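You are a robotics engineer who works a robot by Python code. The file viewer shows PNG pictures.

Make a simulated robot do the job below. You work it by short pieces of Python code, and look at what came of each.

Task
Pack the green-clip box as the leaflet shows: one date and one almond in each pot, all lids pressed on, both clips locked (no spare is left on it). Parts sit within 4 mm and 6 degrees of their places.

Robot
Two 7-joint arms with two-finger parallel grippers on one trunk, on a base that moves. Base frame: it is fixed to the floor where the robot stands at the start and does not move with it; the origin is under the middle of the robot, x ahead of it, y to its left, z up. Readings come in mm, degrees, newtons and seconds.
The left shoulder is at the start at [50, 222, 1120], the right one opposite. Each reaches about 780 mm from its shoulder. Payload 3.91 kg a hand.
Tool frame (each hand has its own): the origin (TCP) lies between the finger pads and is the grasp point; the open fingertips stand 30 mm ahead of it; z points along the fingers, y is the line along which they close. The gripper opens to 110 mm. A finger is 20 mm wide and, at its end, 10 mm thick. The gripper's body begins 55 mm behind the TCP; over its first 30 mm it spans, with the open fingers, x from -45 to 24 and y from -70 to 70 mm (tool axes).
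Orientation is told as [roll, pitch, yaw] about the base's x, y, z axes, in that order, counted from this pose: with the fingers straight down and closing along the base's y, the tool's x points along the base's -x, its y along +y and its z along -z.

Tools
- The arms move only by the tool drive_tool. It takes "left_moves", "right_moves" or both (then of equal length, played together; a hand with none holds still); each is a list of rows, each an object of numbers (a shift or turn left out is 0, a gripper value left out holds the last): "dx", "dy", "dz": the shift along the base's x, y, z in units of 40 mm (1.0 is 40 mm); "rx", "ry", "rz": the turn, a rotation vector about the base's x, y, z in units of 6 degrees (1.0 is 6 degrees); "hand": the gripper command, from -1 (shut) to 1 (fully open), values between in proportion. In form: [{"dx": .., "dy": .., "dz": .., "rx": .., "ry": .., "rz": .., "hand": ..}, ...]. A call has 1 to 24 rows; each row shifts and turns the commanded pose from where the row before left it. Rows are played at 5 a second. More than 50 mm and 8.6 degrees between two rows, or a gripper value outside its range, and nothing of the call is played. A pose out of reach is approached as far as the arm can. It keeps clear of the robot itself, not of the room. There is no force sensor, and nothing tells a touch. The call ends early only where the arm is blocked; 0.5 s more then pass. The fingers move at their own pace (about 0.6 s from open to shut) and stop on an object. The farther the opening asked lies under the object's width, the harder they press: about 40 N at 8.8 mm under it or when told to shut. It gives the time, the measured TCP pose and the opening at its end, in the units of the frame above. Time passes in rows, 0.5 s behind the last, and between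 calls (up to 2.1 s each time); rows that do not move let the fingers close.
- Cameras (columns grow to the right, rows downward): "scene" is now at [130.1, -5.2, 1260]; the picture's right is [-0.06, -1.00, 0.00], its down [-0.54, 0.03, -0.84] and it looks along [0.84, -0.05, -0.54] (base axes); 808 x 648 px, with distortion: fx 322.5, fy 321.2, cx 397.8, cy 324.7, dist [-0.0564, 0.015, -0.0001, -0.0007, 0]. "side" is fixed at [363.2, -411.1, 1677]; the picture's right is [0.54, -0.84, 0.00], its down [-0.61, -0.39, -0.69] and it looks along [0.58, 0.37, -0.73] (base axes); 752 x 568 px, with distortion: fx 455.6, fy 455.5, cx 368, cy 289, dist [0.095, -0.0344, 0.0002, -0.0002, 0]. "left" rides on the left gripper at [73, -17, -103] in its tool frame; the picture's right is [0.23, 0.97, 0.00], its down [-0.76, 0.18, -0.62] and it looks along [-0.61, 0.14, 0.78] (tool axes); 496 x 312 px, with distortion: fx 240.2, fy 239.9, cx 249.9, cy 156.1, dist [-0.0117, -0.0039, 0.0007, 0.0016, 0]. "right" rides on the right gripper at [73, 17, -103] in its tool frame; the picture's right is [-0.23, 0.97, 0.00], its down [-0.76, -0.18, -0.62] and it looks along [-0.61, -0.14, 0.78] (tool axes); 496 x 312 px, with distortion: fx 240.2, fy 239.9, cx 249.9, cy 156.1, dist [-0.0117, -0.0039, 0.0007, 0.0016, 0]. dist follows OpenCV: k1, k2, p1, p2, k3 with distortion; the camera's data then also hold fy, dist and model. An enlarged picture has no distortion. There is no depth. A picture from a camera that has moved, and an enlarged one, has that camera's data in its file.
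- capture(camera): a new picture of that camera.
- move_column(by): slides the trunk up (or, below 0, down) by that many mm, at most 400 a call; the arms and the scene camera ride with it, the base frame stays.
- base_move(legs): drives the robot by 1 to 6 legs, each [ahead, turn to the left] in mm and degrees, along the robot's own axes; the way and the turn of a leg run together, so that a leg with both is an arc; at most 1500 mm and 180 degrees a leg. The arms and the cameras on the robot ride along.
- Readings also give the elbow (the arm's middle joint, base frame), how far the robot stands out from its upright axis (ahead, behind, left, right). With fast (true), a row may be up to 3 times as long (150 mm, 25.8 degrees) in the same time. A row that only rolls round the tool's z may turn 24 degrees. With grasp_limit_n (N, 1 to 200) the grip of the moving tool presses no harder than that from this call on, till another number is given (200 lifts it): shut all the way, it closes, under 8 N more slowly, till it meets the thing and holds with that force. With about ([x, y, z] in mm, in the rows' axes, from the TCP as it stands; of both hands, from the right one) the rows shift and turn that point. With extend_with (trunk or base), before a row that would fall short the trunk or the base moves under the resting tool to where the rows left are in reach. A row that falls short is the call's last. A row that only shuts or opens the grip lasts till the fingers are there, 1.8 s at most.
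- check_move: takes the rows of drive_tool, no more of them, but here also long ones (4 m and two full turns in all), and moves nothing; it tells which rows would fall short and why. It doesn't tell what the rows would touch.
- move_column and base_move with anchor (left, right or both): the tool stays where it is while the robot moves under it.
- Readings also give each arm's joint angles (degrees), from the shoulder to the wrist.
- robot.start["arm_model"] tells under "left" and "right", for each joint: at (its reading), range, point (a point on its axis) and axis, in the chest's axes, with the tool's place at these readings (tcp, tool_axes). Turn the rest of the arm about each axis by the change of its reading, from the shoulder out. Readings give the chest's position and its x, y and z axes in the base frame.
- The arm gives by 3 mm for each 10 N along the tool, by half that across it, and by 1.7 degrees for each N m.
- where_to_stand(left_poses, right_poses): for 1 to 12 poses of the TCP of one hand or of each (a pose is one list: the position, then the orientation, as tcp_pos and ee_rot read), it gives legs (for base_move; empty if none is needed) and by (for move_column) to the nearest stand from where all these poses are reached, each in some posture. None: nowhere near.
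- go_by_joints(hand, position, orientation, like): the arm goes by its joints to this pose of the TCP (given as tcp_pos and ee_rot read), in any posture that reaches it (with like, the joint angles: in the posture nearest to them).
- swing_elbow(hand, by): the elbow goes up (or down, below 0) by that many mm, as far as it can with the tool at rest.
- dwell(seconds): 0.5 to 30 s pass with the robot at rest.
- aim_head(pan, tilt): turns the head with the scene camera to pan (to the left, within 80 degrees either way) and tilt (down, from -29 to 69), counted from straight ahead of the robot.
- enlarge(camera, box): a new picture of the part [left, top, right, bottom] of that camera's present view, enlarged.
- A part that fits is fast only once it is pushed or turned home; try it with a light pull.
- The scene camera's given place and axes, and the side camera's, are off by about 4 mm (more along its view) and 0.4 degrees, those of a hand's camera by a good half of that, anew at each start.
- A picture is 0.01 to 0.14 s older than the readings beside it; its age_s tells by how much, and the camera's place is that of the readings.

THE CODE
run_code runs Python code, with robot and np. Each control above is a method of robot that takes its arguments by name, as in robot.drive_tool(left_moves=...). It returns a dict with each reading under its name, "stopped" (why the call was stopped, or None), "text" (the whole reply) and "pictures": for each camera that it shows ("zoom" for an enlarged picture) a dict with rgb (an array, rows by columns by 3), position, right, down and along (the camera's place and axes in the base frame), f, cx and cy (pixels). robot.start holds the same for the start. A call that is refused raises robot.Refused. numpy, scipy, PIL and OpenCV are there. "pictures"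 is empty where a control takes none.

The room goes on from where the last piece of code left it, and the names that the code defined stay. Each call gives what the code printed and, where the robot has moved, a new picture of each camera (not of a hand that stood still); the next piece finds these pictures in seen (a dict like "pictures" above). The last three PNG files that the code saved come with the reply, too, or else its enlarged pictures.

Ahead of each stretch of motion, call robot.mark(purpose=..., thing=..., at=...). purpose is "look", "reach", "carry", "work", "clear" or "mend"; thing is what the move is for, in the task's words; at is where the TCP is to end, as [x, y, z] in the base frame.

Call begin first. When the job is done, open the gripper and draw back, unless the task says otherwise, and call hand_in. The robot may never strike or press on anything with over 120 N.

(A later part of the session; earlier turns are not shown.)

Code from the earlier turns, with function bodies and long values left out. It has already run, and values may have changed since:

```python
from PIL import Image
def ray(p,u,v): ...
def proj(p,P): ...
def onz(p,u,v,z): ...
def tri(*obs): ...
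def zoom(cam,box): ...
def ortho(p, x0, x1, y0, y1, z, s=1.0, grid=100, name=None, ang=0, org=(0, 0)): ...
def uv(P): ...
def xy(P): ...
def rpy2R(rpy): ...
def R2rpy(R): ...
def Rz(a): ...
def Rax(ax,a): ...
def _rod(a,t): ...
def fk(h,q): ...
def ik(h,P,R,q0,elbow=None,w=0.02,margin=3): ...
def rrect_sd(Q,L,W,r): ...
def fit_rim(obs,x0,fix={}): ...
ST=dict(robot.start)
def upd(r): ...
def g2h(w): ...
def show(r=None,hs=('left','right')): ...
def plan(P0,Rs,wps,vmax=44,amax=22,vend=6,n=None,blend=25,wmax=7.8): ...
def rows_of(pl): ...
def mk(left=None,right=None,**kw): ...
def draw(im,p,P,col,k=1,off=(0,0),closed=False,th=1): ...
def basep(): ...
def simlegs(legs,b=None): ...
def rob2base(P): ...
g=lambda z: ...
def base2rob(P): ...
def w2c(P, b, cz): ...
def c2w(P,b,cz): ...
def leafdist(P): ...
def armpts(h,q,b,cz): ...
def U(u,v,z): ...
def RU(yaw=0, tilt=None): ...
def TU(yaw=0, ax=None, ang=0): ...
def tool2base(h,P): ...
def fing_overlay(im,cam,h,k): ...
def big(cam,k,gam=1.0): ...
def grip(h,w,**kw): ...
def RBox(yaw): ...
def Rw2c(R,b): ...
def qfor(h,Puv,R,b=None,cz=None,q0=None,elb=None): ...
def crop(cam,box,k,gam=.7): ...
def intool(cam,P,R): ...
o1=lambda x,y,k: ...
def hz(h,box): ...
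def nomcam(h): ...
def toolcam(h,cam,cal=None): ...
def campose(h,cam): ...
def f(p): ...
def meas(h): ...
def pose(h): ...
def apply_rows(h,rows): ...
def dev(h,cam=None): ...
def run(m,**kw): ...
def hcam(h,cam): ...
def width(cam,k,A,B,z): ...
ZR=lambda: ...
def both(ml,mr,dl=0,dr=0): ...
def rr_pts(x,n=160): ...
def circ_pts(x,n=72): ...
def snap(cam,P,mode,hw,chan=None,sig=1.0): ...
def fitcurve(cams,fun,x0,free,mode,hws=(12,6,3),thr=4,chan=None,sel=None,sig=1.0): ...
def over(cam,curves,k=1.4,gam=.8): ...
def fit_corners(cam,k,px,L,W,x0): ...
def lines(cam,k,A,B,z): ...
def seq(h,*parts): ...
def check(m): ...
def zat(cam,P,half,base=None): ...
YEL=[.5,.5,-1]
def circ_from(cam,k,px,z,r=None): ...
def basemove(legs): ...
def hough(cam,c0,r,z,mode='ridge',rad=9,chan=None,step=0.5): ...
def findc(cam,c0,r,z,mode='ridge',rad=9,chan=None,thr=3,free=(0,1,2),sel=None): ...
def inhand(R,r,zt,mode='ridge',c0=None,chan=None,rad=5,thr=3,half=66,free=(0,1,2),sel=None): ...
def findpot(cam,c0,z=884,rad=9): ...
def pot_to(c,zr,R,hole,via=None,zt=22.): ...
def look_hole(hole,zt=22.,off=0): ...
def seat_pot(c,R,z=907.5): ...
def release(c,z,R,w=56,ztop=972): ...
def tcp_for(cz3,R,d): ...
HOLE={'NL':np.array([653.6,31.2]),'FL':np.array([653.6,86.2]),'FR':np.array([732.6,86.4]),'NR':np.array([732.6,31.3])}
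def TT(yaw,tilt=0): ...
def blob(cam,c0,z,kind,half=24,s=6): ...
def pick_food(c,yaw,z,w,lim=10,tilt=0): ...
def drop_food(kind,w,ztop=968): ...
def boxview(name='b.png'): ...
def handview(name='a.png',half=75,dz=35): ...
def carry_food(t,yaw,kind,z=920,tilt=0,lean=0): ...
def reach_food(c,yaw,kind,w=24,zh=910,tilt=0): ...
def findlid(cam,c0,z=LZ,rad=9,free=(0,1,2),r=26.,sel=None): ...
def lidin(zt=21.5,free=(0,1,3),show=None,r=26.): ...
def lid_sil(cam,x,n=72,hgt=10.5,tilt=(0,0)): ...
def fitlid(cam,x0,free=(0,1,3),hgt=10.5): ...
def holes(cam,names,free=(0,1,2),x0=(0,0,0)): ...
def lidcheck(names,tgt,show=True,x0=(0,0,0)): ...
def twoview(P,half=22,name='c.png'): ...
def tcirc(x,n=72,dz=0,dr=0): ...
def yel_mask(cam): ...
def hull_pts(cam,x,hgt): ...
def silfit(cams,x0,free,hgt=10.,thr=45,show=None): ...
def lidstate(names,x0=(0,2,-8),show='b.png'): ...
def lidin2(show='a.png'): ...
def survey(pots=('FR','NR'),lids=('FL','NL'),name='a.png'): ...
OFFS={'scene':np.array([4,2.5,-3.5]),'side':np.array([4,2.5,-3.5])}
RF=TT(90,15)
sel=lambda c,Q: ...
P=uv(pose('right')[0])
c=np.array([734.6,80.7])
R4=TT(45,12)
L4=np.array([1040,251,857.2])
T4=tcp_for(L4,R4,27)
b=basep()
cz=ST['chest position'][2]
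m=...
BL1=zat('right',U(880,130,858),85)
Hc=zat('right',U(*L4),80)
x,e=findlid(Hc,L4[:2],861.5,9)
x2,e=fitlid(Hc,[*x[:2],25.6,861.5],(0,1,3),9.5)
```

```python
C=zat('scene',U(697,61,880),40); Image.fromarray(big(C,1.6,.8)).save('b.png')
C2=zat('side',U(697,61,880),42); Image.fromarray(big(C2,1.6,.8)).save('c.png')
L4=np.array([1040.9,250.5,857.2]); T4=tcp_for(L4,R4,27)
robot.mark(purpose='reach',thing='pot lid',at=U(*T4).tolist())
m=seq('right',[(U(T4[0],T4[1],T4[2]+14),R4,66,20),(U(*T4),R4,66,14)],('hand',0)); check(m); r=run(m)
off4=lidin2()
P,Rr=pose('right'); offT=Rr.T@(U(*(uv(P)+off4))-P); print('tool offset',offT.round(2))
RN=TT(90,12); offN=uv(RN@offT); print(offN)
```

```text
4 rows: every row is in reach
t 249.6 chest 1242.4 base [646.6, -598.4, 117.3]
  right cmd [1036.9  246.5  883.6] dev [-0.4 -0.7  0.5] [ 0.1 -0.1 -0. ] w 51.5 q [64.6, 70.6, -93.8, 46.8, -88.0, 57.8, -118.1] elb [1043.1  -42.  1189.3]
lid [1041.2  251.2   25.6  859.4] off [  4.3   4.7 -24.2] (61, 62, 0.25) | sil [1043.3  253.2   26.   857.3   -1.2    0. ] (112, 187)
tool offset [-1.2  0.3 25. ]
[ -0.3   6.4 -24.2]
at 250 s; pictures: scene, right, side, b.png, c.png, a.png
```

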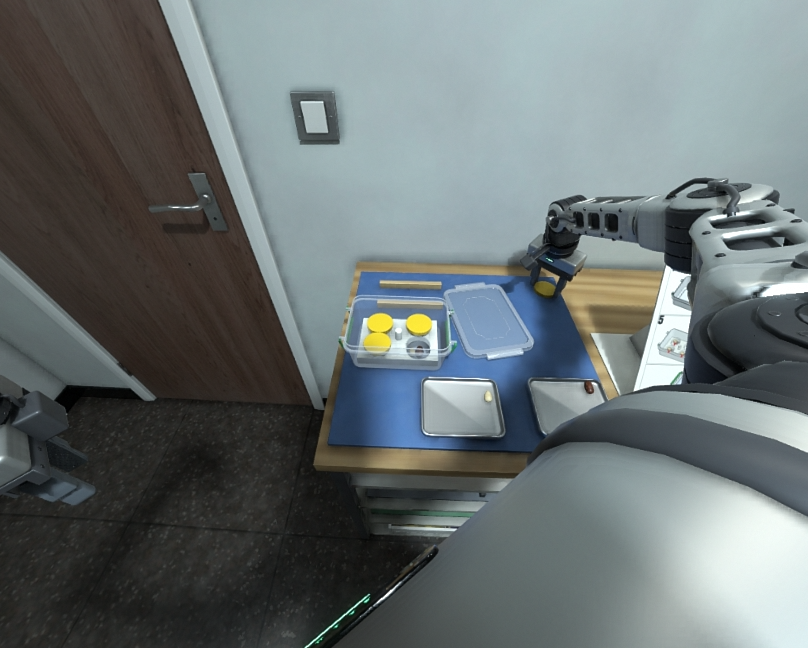

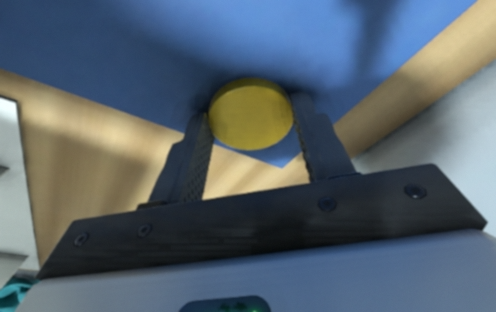

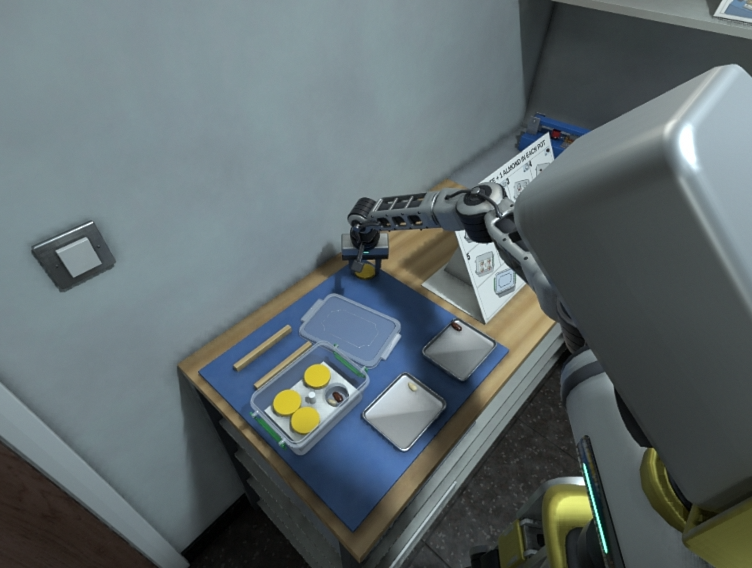

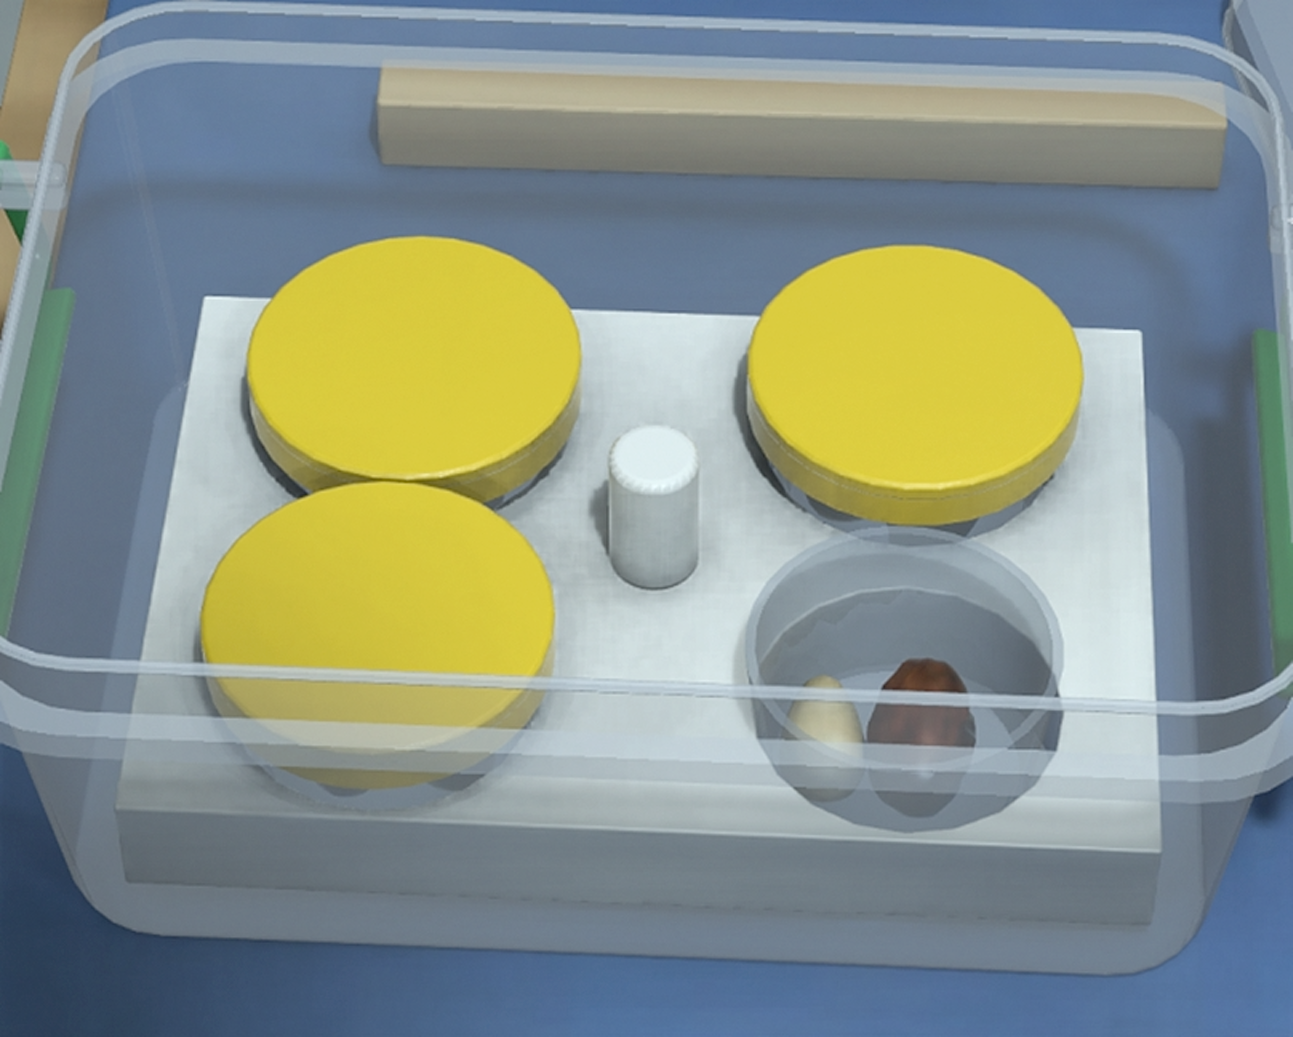

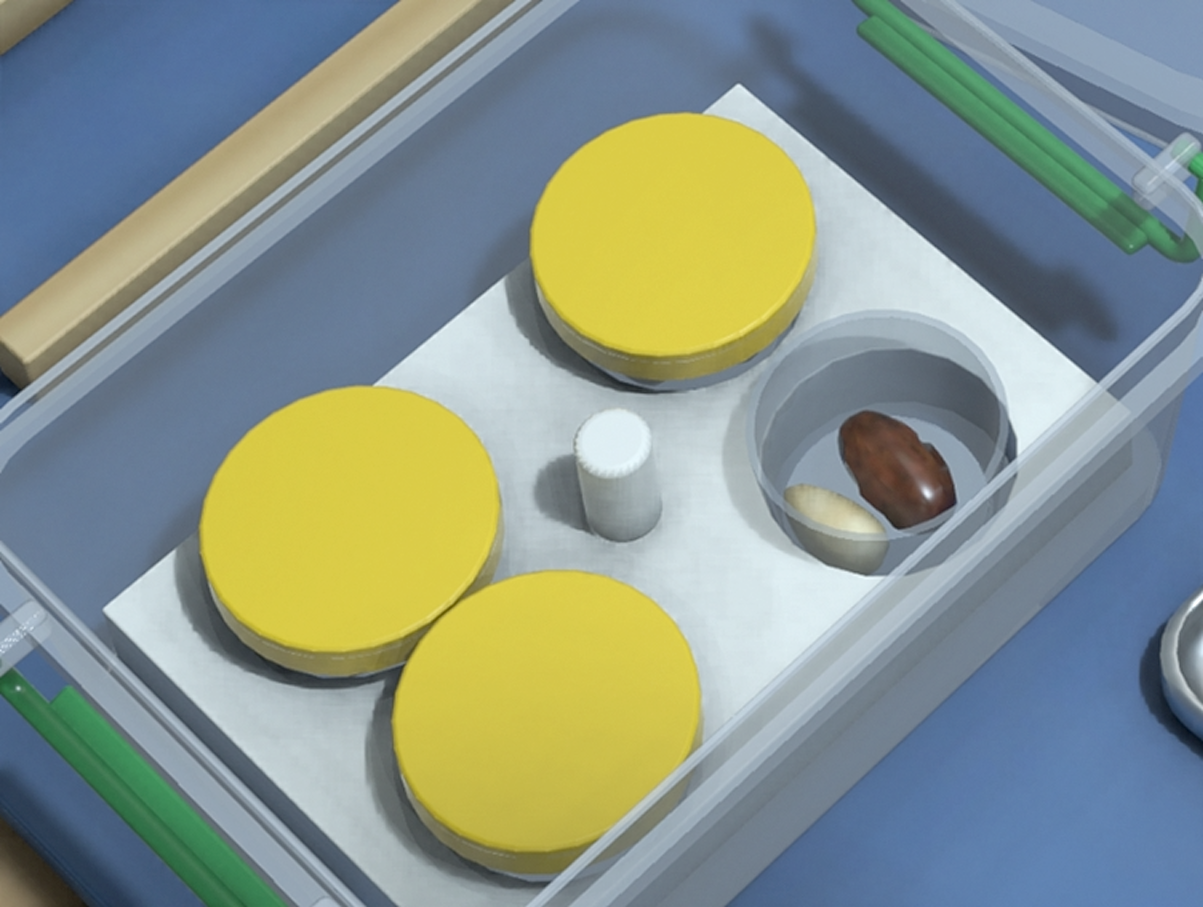

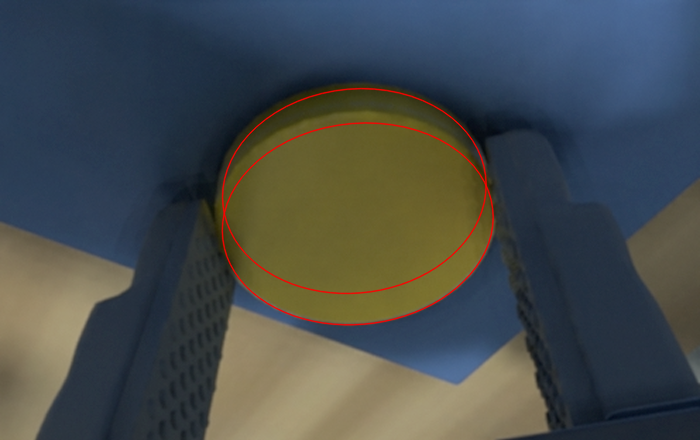

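```python
def sv(C,cam,pot=True):
    o=OFFS[cam]; out={}; cur=[]
    for n in('FL','NL','FR')+(() if pot else('NR',)):
        c0=np.array(HOLE[n])+o[:2]+[-1,2]
        c1,_=hough(C,c0,26.3,888.5+o[2],'in',5,YEL); x,e=fitlid(C,[*c1,26.3,888.5+o[2]],(0,1,2),10.)
        x,e=fitlid(C,x,(0,1,2),10.); out[n]=x; cur.append(circ_pts(x)); print(cam,n,(x[:2]-o[:2]-HOLE[n]).round(1),x[2].round(1),e)
    if pot:
        n='NR'; c0=np.array(HOLE[n])+o[:2]+[-1.5,3]
        im=np.asarray(C['rgb'],float)
        hh,e=fitcurve([C],circ_pts,[c0[0]+1,c0[1]-1,23.4,873.5+o[2]],[0,1],'out',hws=(10,5,3),thr=8); print(cam,'hole',(hh[:2]-o[:2]-HOLE[n]).round(1),e); cur.append(circ_pts(hh))
        x,e=fitcurve([C],circ_pts,[c0[0],c0[1],23.9,885.5+o[2]],[0,1,2],'out',hws=(10,5,3),thr=5,sel=lambda c,Q:uv(Q)[:,1]>c0[1]-8); out[n]=x; cur.append(circ_pts(x)); print(cam,n,(x[:2]-o[:2]-HOLE[n]).round(1),x[2].round(1),e)
    return out,over(C,cur,900/C['rgb'].shape[1])
def hs(ims,name):
    H=max(a.shape[0] for a in ims); Image.fromarray(np.hstack([np.pad(q,((0,H-q.shape[0]),(0,0),(0,0))) for q in ims])).save(name)
o1,i1=sv(C,'scene'); o2,i2=sv(C2,'side'); hs([i1,i2],'c.png')
c=np.array([732.0,34.5])-offN[:2]
robot.mark(purpose='carry',thing='pot lid',at=U(*c,912).tolist())
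m=seq('right',[(U(T4[0]-5,T4[1]-5,925),R4,None,30),(U(900,140,985),TT(66,12),None),(U(c[0]+20,c[1]+10,988),TT(88,12),None),(U(*c,968),RN,None),(U(*c,931),RN,None,26)])
check(m); r=run(m)
offN2=lidin2('b.png')
P=uv(pose('right')[0]); Hc=zat('right',U(P[0]-25,P[1]+15,885),100)
Image.fromarray(big(Hc,2,.8)).save('a.png')
```

```text
scene FL [-0.5  3.4] 26.1 (50, 52, 0.29)
scene NL [-1.3  4.8] 26.0 (53, 58, 0.44)
scene FR [-0.1  5.2] 26.0 (63, 64, 0.37)
scene hole [-0.3  2.1] (69, 72, 0.27)
scene NR [-0.5  3.7] 23.1 (32, 43, 0.53)
side FL [-0.1  2.8] 26.1 (52, 54, 0.3)
side NL [-1.   4.3] 26.1 (56, 62, 0.38)
side FR [0.4 4.1] 26.0 (61, 64, 0.3)
side hole [-0.5  1.7] (61, 72, 0.28)
side NR [-0.3  3. ] 23.1 (29, 41, 0.52)
13 rows: every row is in reach
t 252.7 chest 1242.2 base [646.6, -598.4, 117.3]
  right cmd [732.3  28.1 931. ] dev [-2.2 -3.1  2.1] [-0.1  0.3 -0. ] w 51.5 q [73.1, 64.4, -94.9, 115.7, -118.1, 75.7, -85.1] elb [1006.1  -26.8 1196.2]
lid [732.1  34.3  25.6 906.6] off [ -0.2   6.2 -24.4] (39, 43, 0.21) | sil [732.5  35.9  26.  905.    1.2   0. ] (52, 157)
at 253 s; pictures: scene, right, side, c.png, b.png, a.png
```

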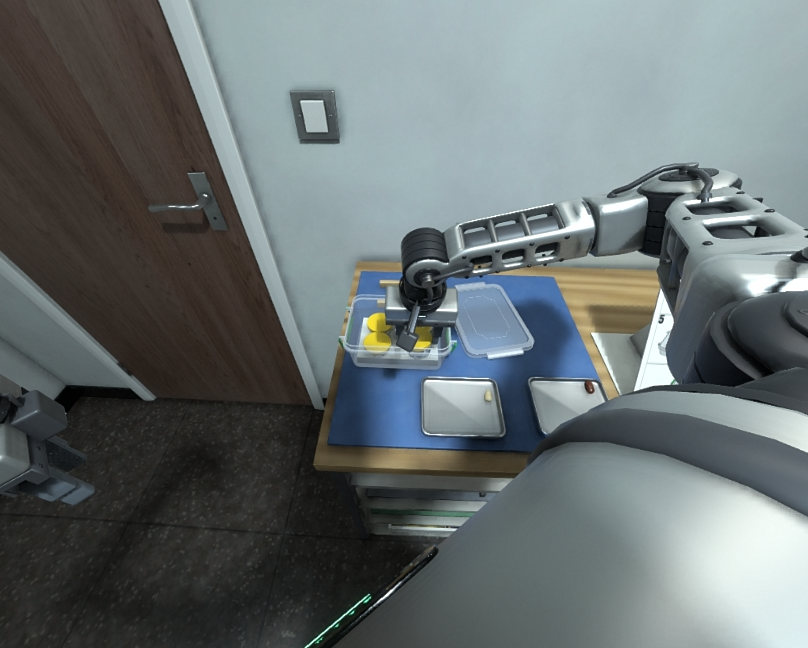

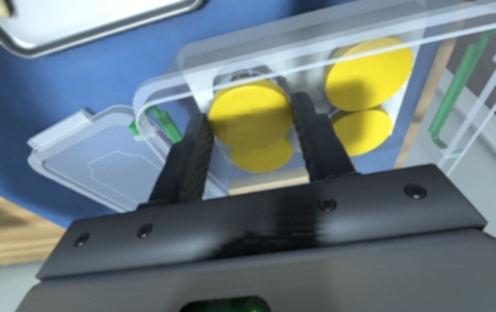

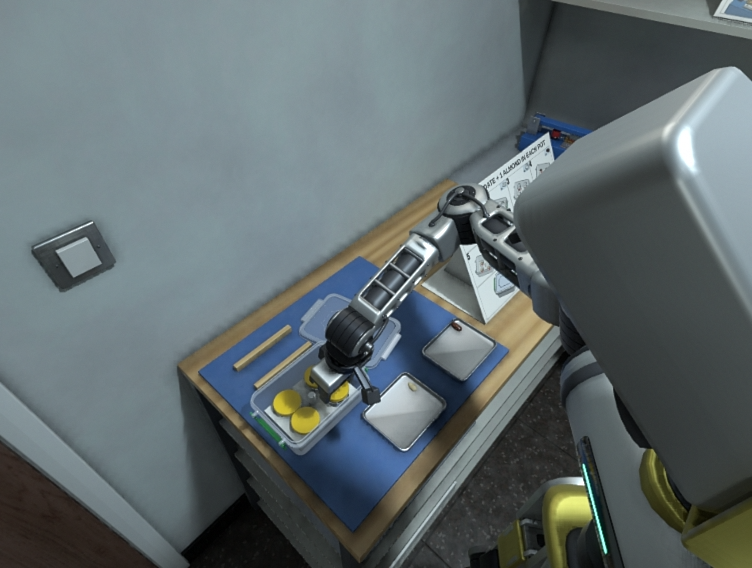

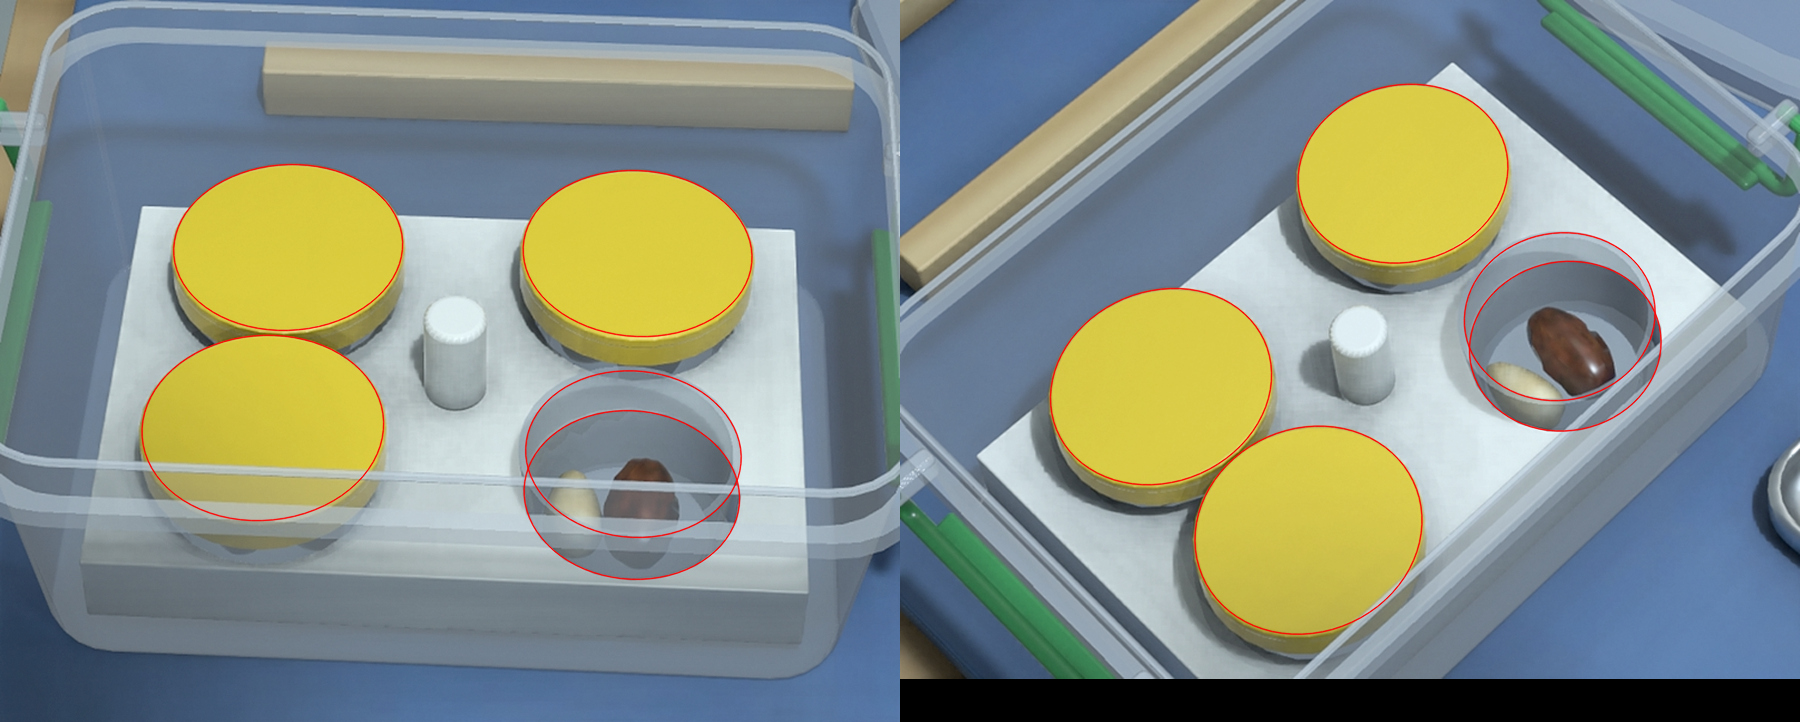

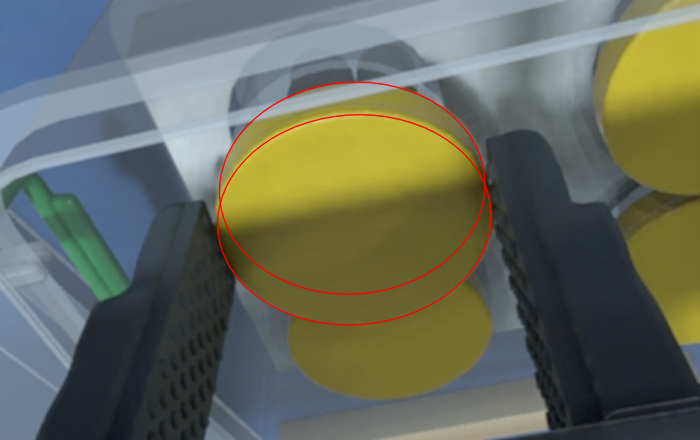

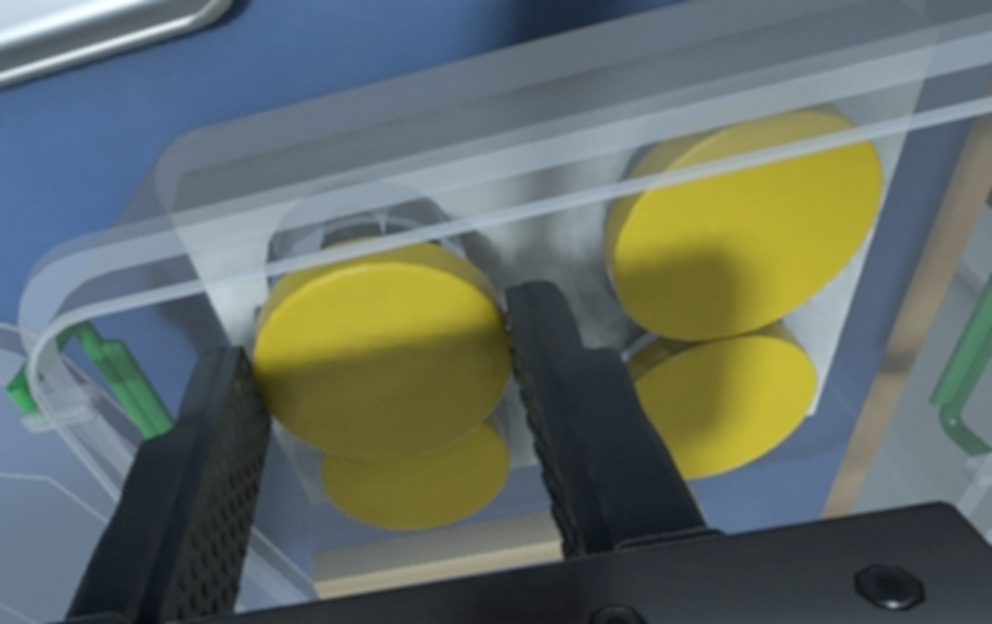

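```python
cur=[]; est=[]
ref={n:o1[n][:2]-OFFS['scene'][:2] for n in('FL','NL','FR')}; potref=np.array(HOLE['NR'])+[-1.3,4.0]
for n,sel in(('NL',lambda c,Q:uv(Q)[:,1]>32),('FL',lambda c,Q:(uv(Q)[:,0]<660)&(uv(Q)[:,1]>75)),('FR',lambda c,Q:uv(Q)[:,1]>88)):
    for z in(887.,):
        x,e=findc(Hc,ref[n]+[1,0],25.7,z,'in',6,YEL,10,(0,1),sel=sel); print(n,z,x[:2].round(1),(x[:2]-ref[n]).round(1),e); cur.append(circ_pts(x))
    x,e=fitcurve([Hc],circ_pts,x,[0,1,3],'in',hws=(4,3),thr=10,chan=YEL,sel=sel); print('   free z',x.round(1),(x[:2]-ref[n]).round(1),e)
Hz=zat('right',U(733,25,880),50)
x,e=fitcurve([Hz],circ_pts,[734,36,23.1,872],[0,1],'out',hws=(10,6,3),thr=4,sel=lambda c,Q:uv(Q)[:,1]<34); print('hole',x,e)
xp,e=fitcurve([Hz],circ_pts,[733,37,22.7,884],[0,1],'ridge',hws=(8,5,3),thr=3,sel=lambda c,Q:uv(Q)[:,1]<24); print('pot',xp,e)
Image.fromarray(over(Hz,[circ_pts(x),circ_pts(xp)],2)).save('a.png'); Image.fromarray(over(Hc,cur,2)).save('b.png'); twoview(U(735,36,885),26)
```

```text
NL 887.0 [656.2  35.5] [ 3.9 -0.5] (np.float64(11.7), (37, 37, 0.07))
   free z [656.5  35.   25.7 887.5] [ 4.1 -1. ] (37, 37, 0.07)
FL 887.0 [656.9  88.1] [ 3.9 -1.5] (np.float64(8.6), (26, 26, 0.16))
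   free z [656.9  88.1  25.7 887. ] [ 3.9 -1.4] (25, 25, 0.06)
FR 887.0 [734.8  89.9] [ 2.3 -1.8] (np.float64(8.8), (37, 37, 0.0))
   free z [734.8  89.8  25.7 887. ] [ 2.3 -1.8] (37, 37, 0.02)
hole [734.4  34.   23.1 872. ] (27, 32, 0.47)
pot [733.8  35.8  22.7 884. ] (14, 23, 0.94)
at 253 s; pictures: a.png, b.png, c.png
```

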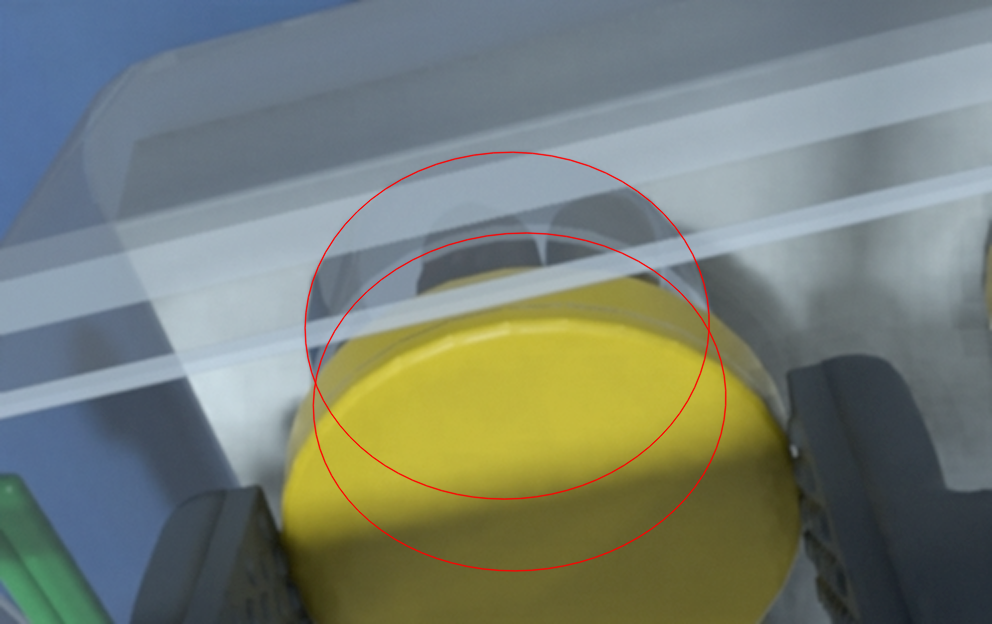

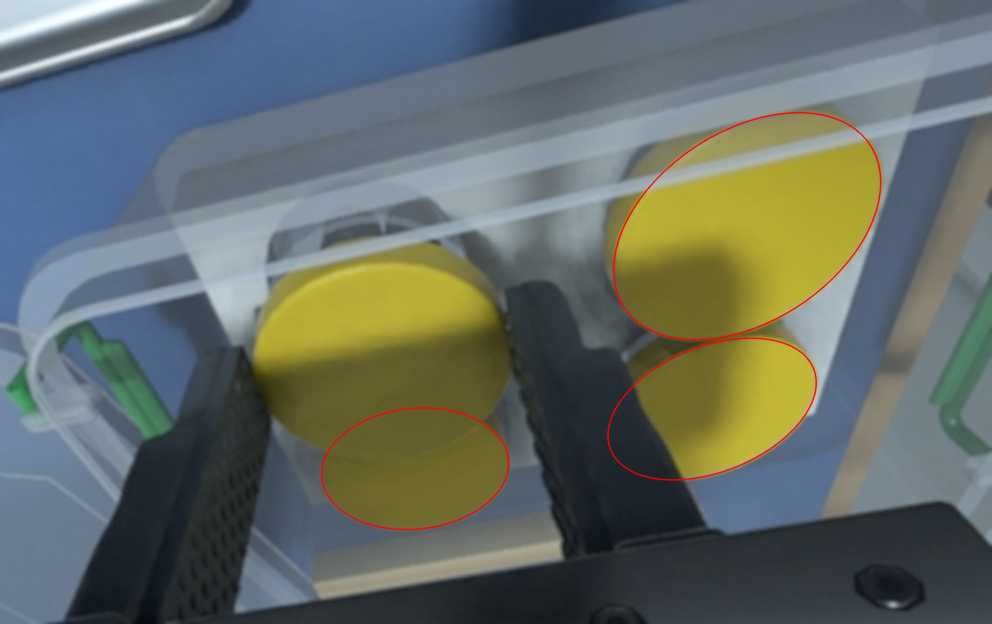

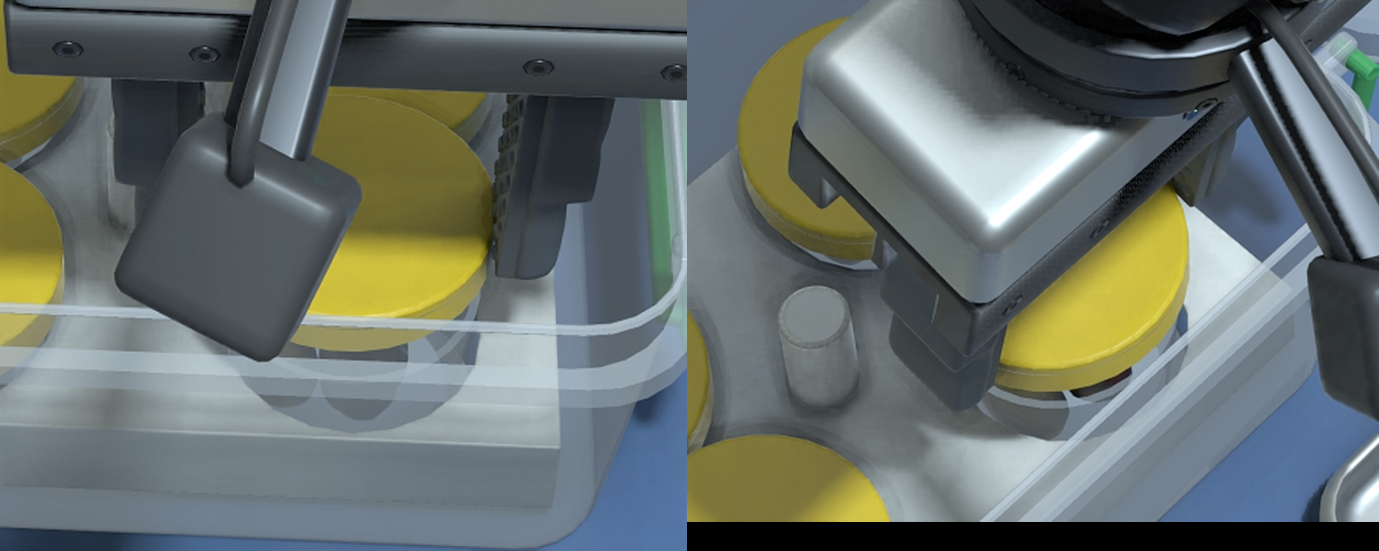

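```python
c=np.array([733.7,28.4])
r=run(seq('right',[(U(*c,927),RN,None,7),(U(*c,922.5),RN,None,5)]))
P=uv(pose('right')[0]); Hc=zat('right',U(P[0]-25,P[1]+15,885),100)
for n,sel,p0 in(('NL',lambda c,Q:uv(Q)[:,1]>32,(656.2,35.5)),('FL',lambda c,Q:(uv(Q)[:,0]<660)&(uv(Q)[:,1]>75),(656.9,88.1)),('FR',lambda c,Q:uv(Q)[:,1]>88,(734.8,89.9))):
    x,e=findc(Hc,p0,25.7,887,'in',5,YEL,10,(0,1),sel=sel); x2,e2=fitcurve([Hc],circ_pts,x,[0,1,3],'in',hws=(4,3),thr=10,chan=YEL,sel=sel); print(n,(x[:2]-p0).round(1),e,(x2[[0,1,3]]-[*p0,887]).round(1))
Image.fromarray(big(Hc,2,.8)).save('a.png'); twoview(U(735,36,885),26)
```

```text
t 253.4 chest 1242.2 base [646.6, -598.4, 117.3]
  right cmd [733.7  28.4 922.5] dev [-0.  -2.5  1.4] [-0.1  0.3 -0. ] w 51.5 q [72.0, 64.4, -95.4, 115.1, -119.2, 74.5, -85.1] elb [1009.6  -27.2 1192.7]
NL [-1.2  0. ] (np.float64(11.8), (36, 37, 0.26)) [-0.5 -1.5  1.3]
FL [-1.3  0. ] (np.float64(9.0), (27, 27, 0.06)) [-1.4  0.2 -0.2]
FR [-1.2 -0.1] (np.float64(9.9), (37, 37, 0.03)) [-1.2 -0.3  0.2]
at 253 s; pictures: scene, right, side, a.png, c.png
```

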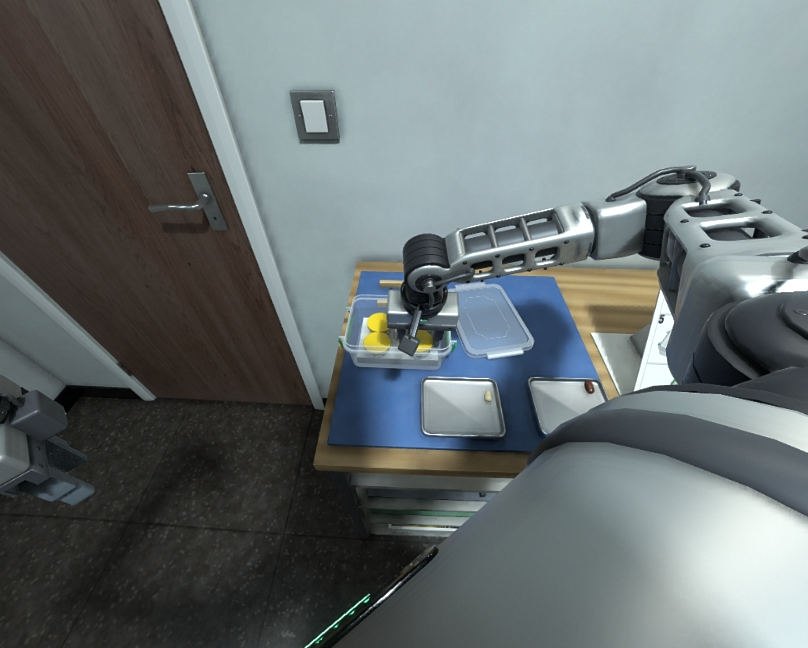

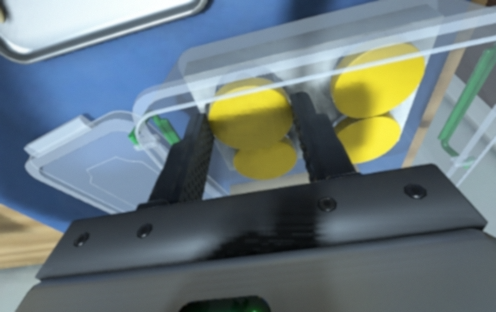

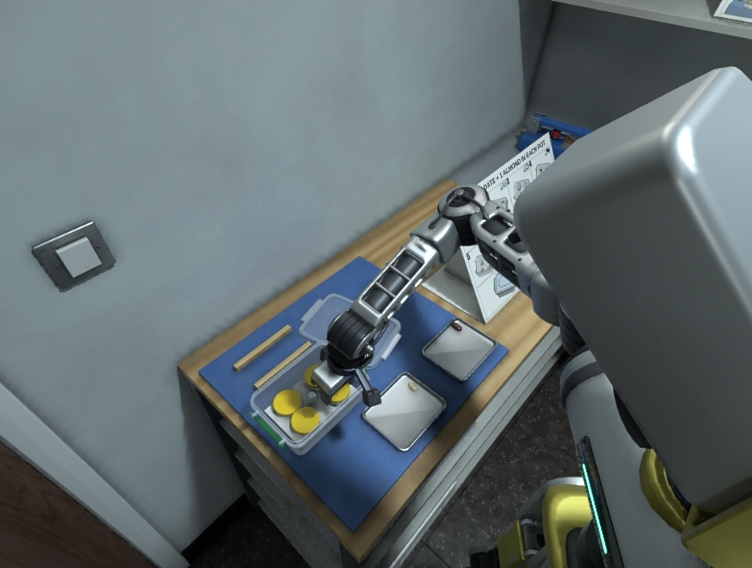

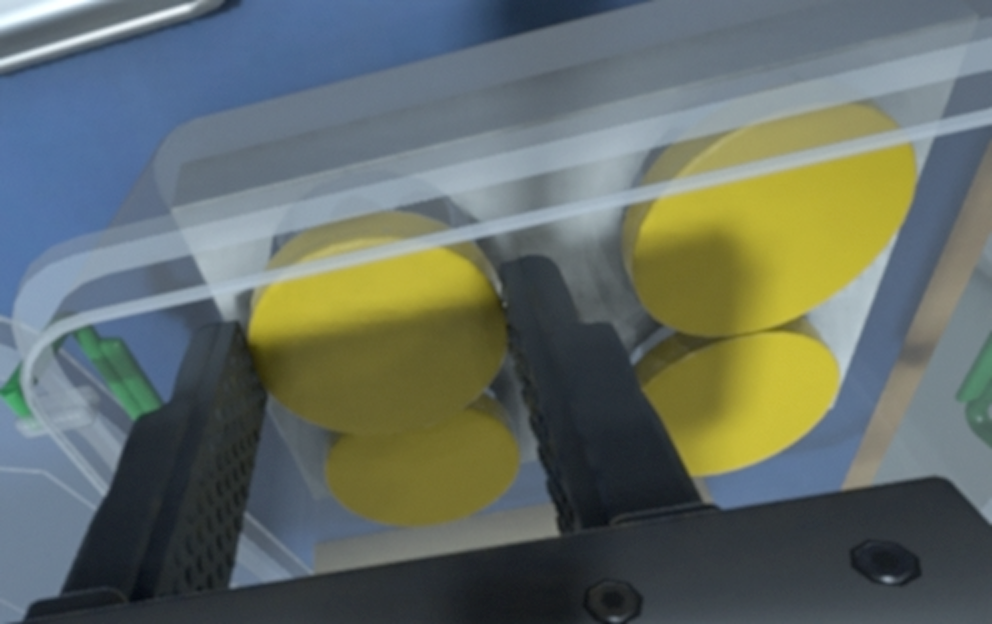

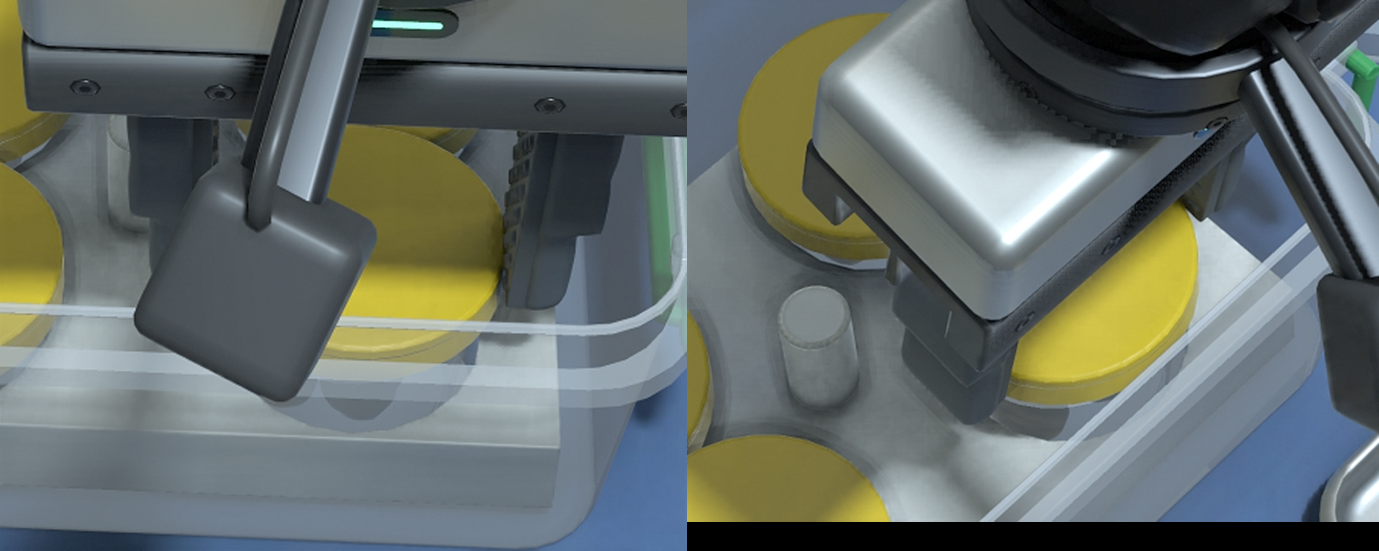

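```python
c=np.array([733.1,28.5])
robot.mark(purpose='work',thing='pot lid',at=U(*c,912).tolist())
r=run(seq('right',[(U(*c,918),RN,None,4),(U(*c,911.7),RN,None,4),(U(c[0]+2.8,c[1]+.8,900.3),RN,None,4),dict(vend=2)]))
twoview(U(735,36,885),26,'a.png')
r=run(seq('right',[(U(c[0],c[1],912.5),RN,None,7),(U(c[0],c[1],920.5),RN,None,4)]))
twoview(U(735,36,885),26,'b.png')
P=uv(pose('right')[0]); Hc=zat('right',U(P[0]-25,P[1]+15,885),100); Image.fromarray(big(Hc,2,.8)).save('c.png')
for n,sel,p0 in(('NL',lambda c,Q:uv(Q)[:,1]>32,(656.2,35.5)),('FL',lambda c,Q:(uv(Q)[:,0]<660)&(uv(Q)[:,1]>75),(656.9,88.1)),('FR',lambda c,Q:uv(Q)[:,1]>88,(734.8,89.9))):
    x,e=findc(Hc,p0,25.7,887,'in',5,YEL,10,(0,1),sel=sel); print(n,(x[:2]-p0).round(1),e)
```

```text
t 254.9 chest 1242.2 base [646.6, -598.4, 117.3]
  right cmd [735.9  29.3 900.3] dev [-3.2 -3.2 12.9] [ 0.5  0.5 -0.1] w 51.3 q [70.3, 63.6, -95.8, 113.6, -121.0, 72.6, -84.8] elb [1007.1  -25.7 1190.1]
t 256.2 chest 1241.3 base [646.6, -598.4, 117.3]
  right cmd [733.1  28.5 920.5] dev [-0.5 -0.7  0.1] [-0.1  0.1 -0.2] w 51.3 q [71.3, 64.0, -95.1, 114.2, -119.2, 74.3, -85.6] elb [1006.8  -26.2 1191.9]
NL [-3.   0.9] (np.float64(11.8), (31, 41, 0.59))
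FL [-3.8  1.9] (np.float64(9.1), (29, 29, 0.1))
FR [-1.8  1.8] (np.float64(10.2), (38, 39, 0.25))
at 256 s; pictures: scene, right, side, a.png, b.png, c.png
```

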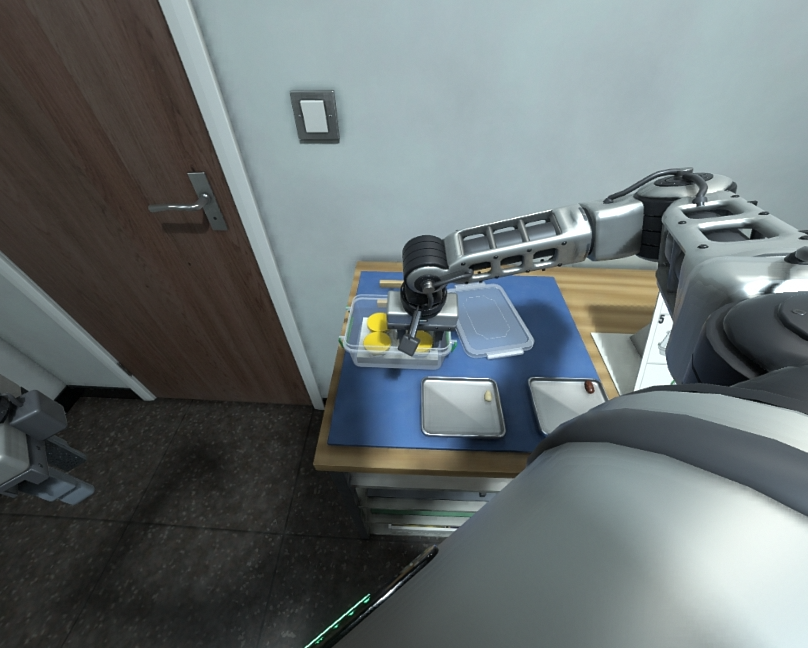

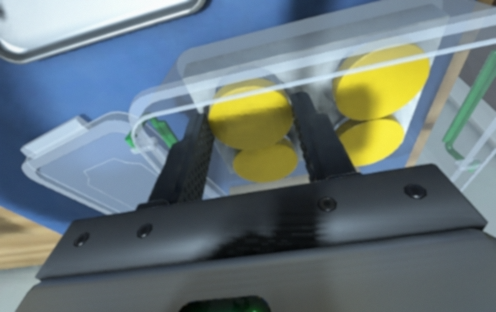

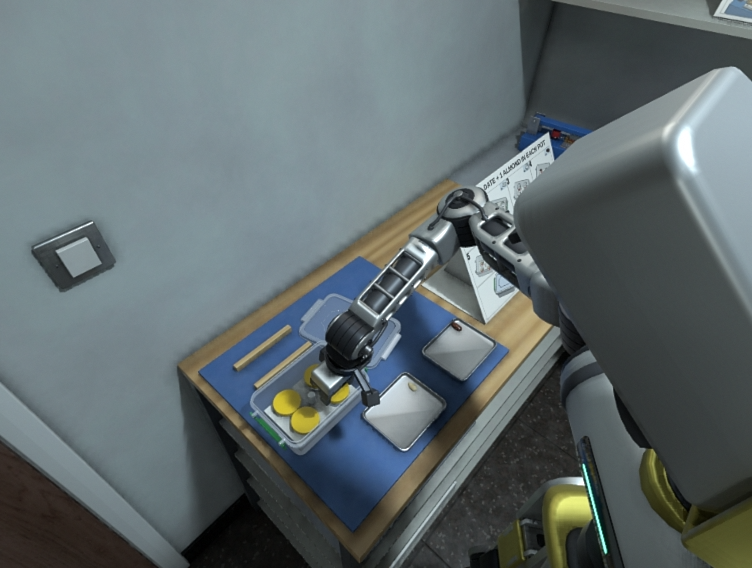

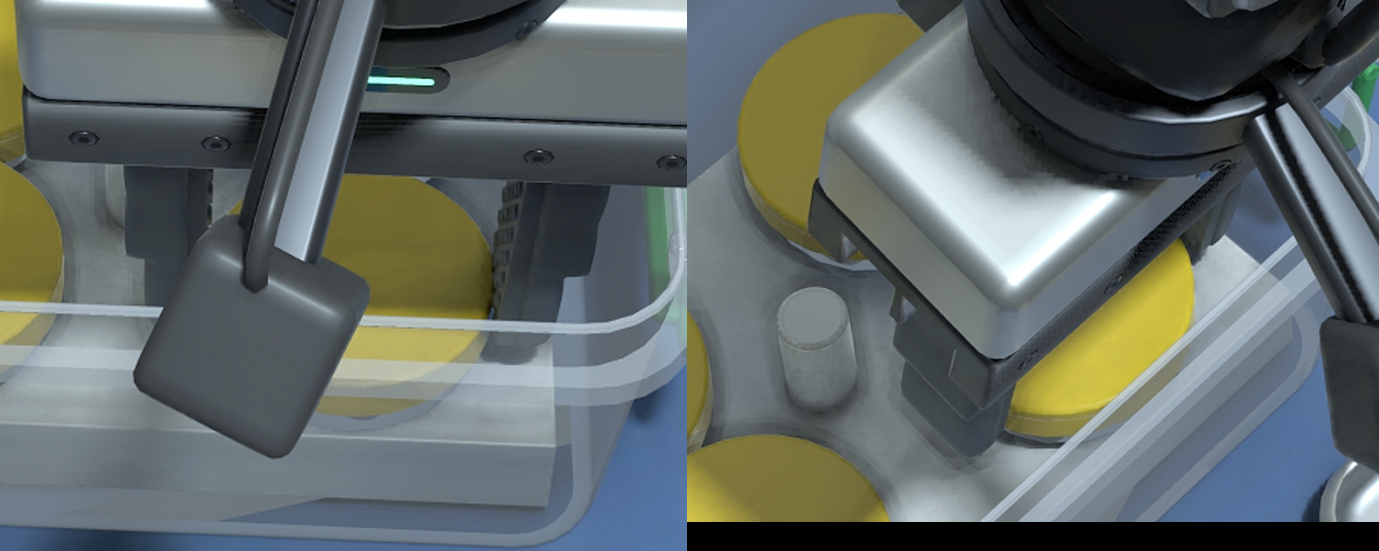

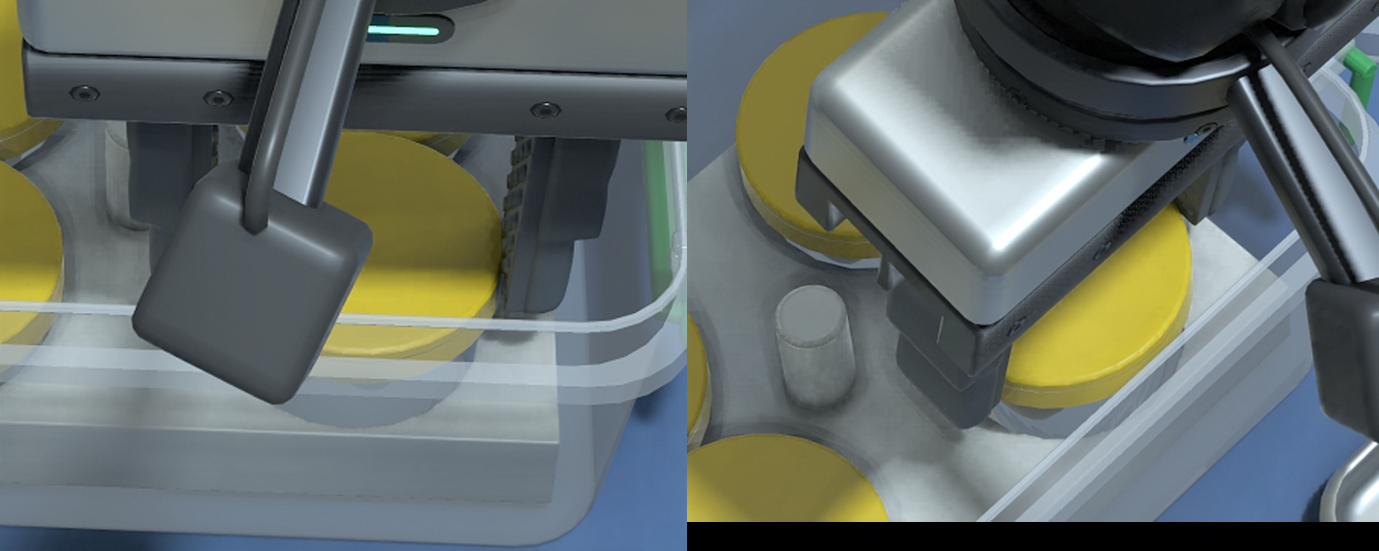

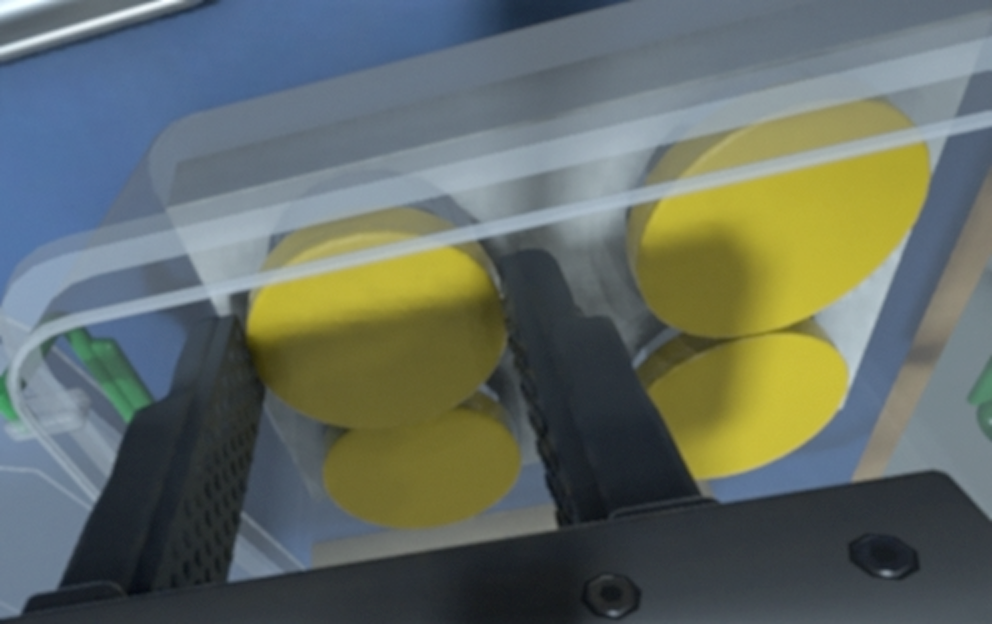

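```python
Sd=zat('side',U(695,60,880),48); Sc=zat('scene',U(695,60,880),50)
def px(cam,k,x,y,z,ox=0): return uv(onz(cam,(x-ox+.5)/k-.5,(y+.5)/k-.5,z))[:2]
print(Sc['rgb'].shape,Sd['rgb'].shape)
for nm,a,b_,z in(('knob',(1049,251.5),(1042,249),893.5),('FRc',(1109,74),(1104,72),870),('FLc',(793,341),(787,334),870)):
    print(nm,(px(Sd,.92,*b_,z,687)-px(Sd,.92,*a,z,687)).round(1))
boxview('b.png')
Image.fromarray(big(Sc,1.7,.8)).save('a.png')
```

```text
(648, 808, 3) (567, 752, 3)
knob [-1.   2.6]
FRc [-0.7  2.1]
FLc [0.3 3.8]
at 256 s; pictures: b.png, a.png
```

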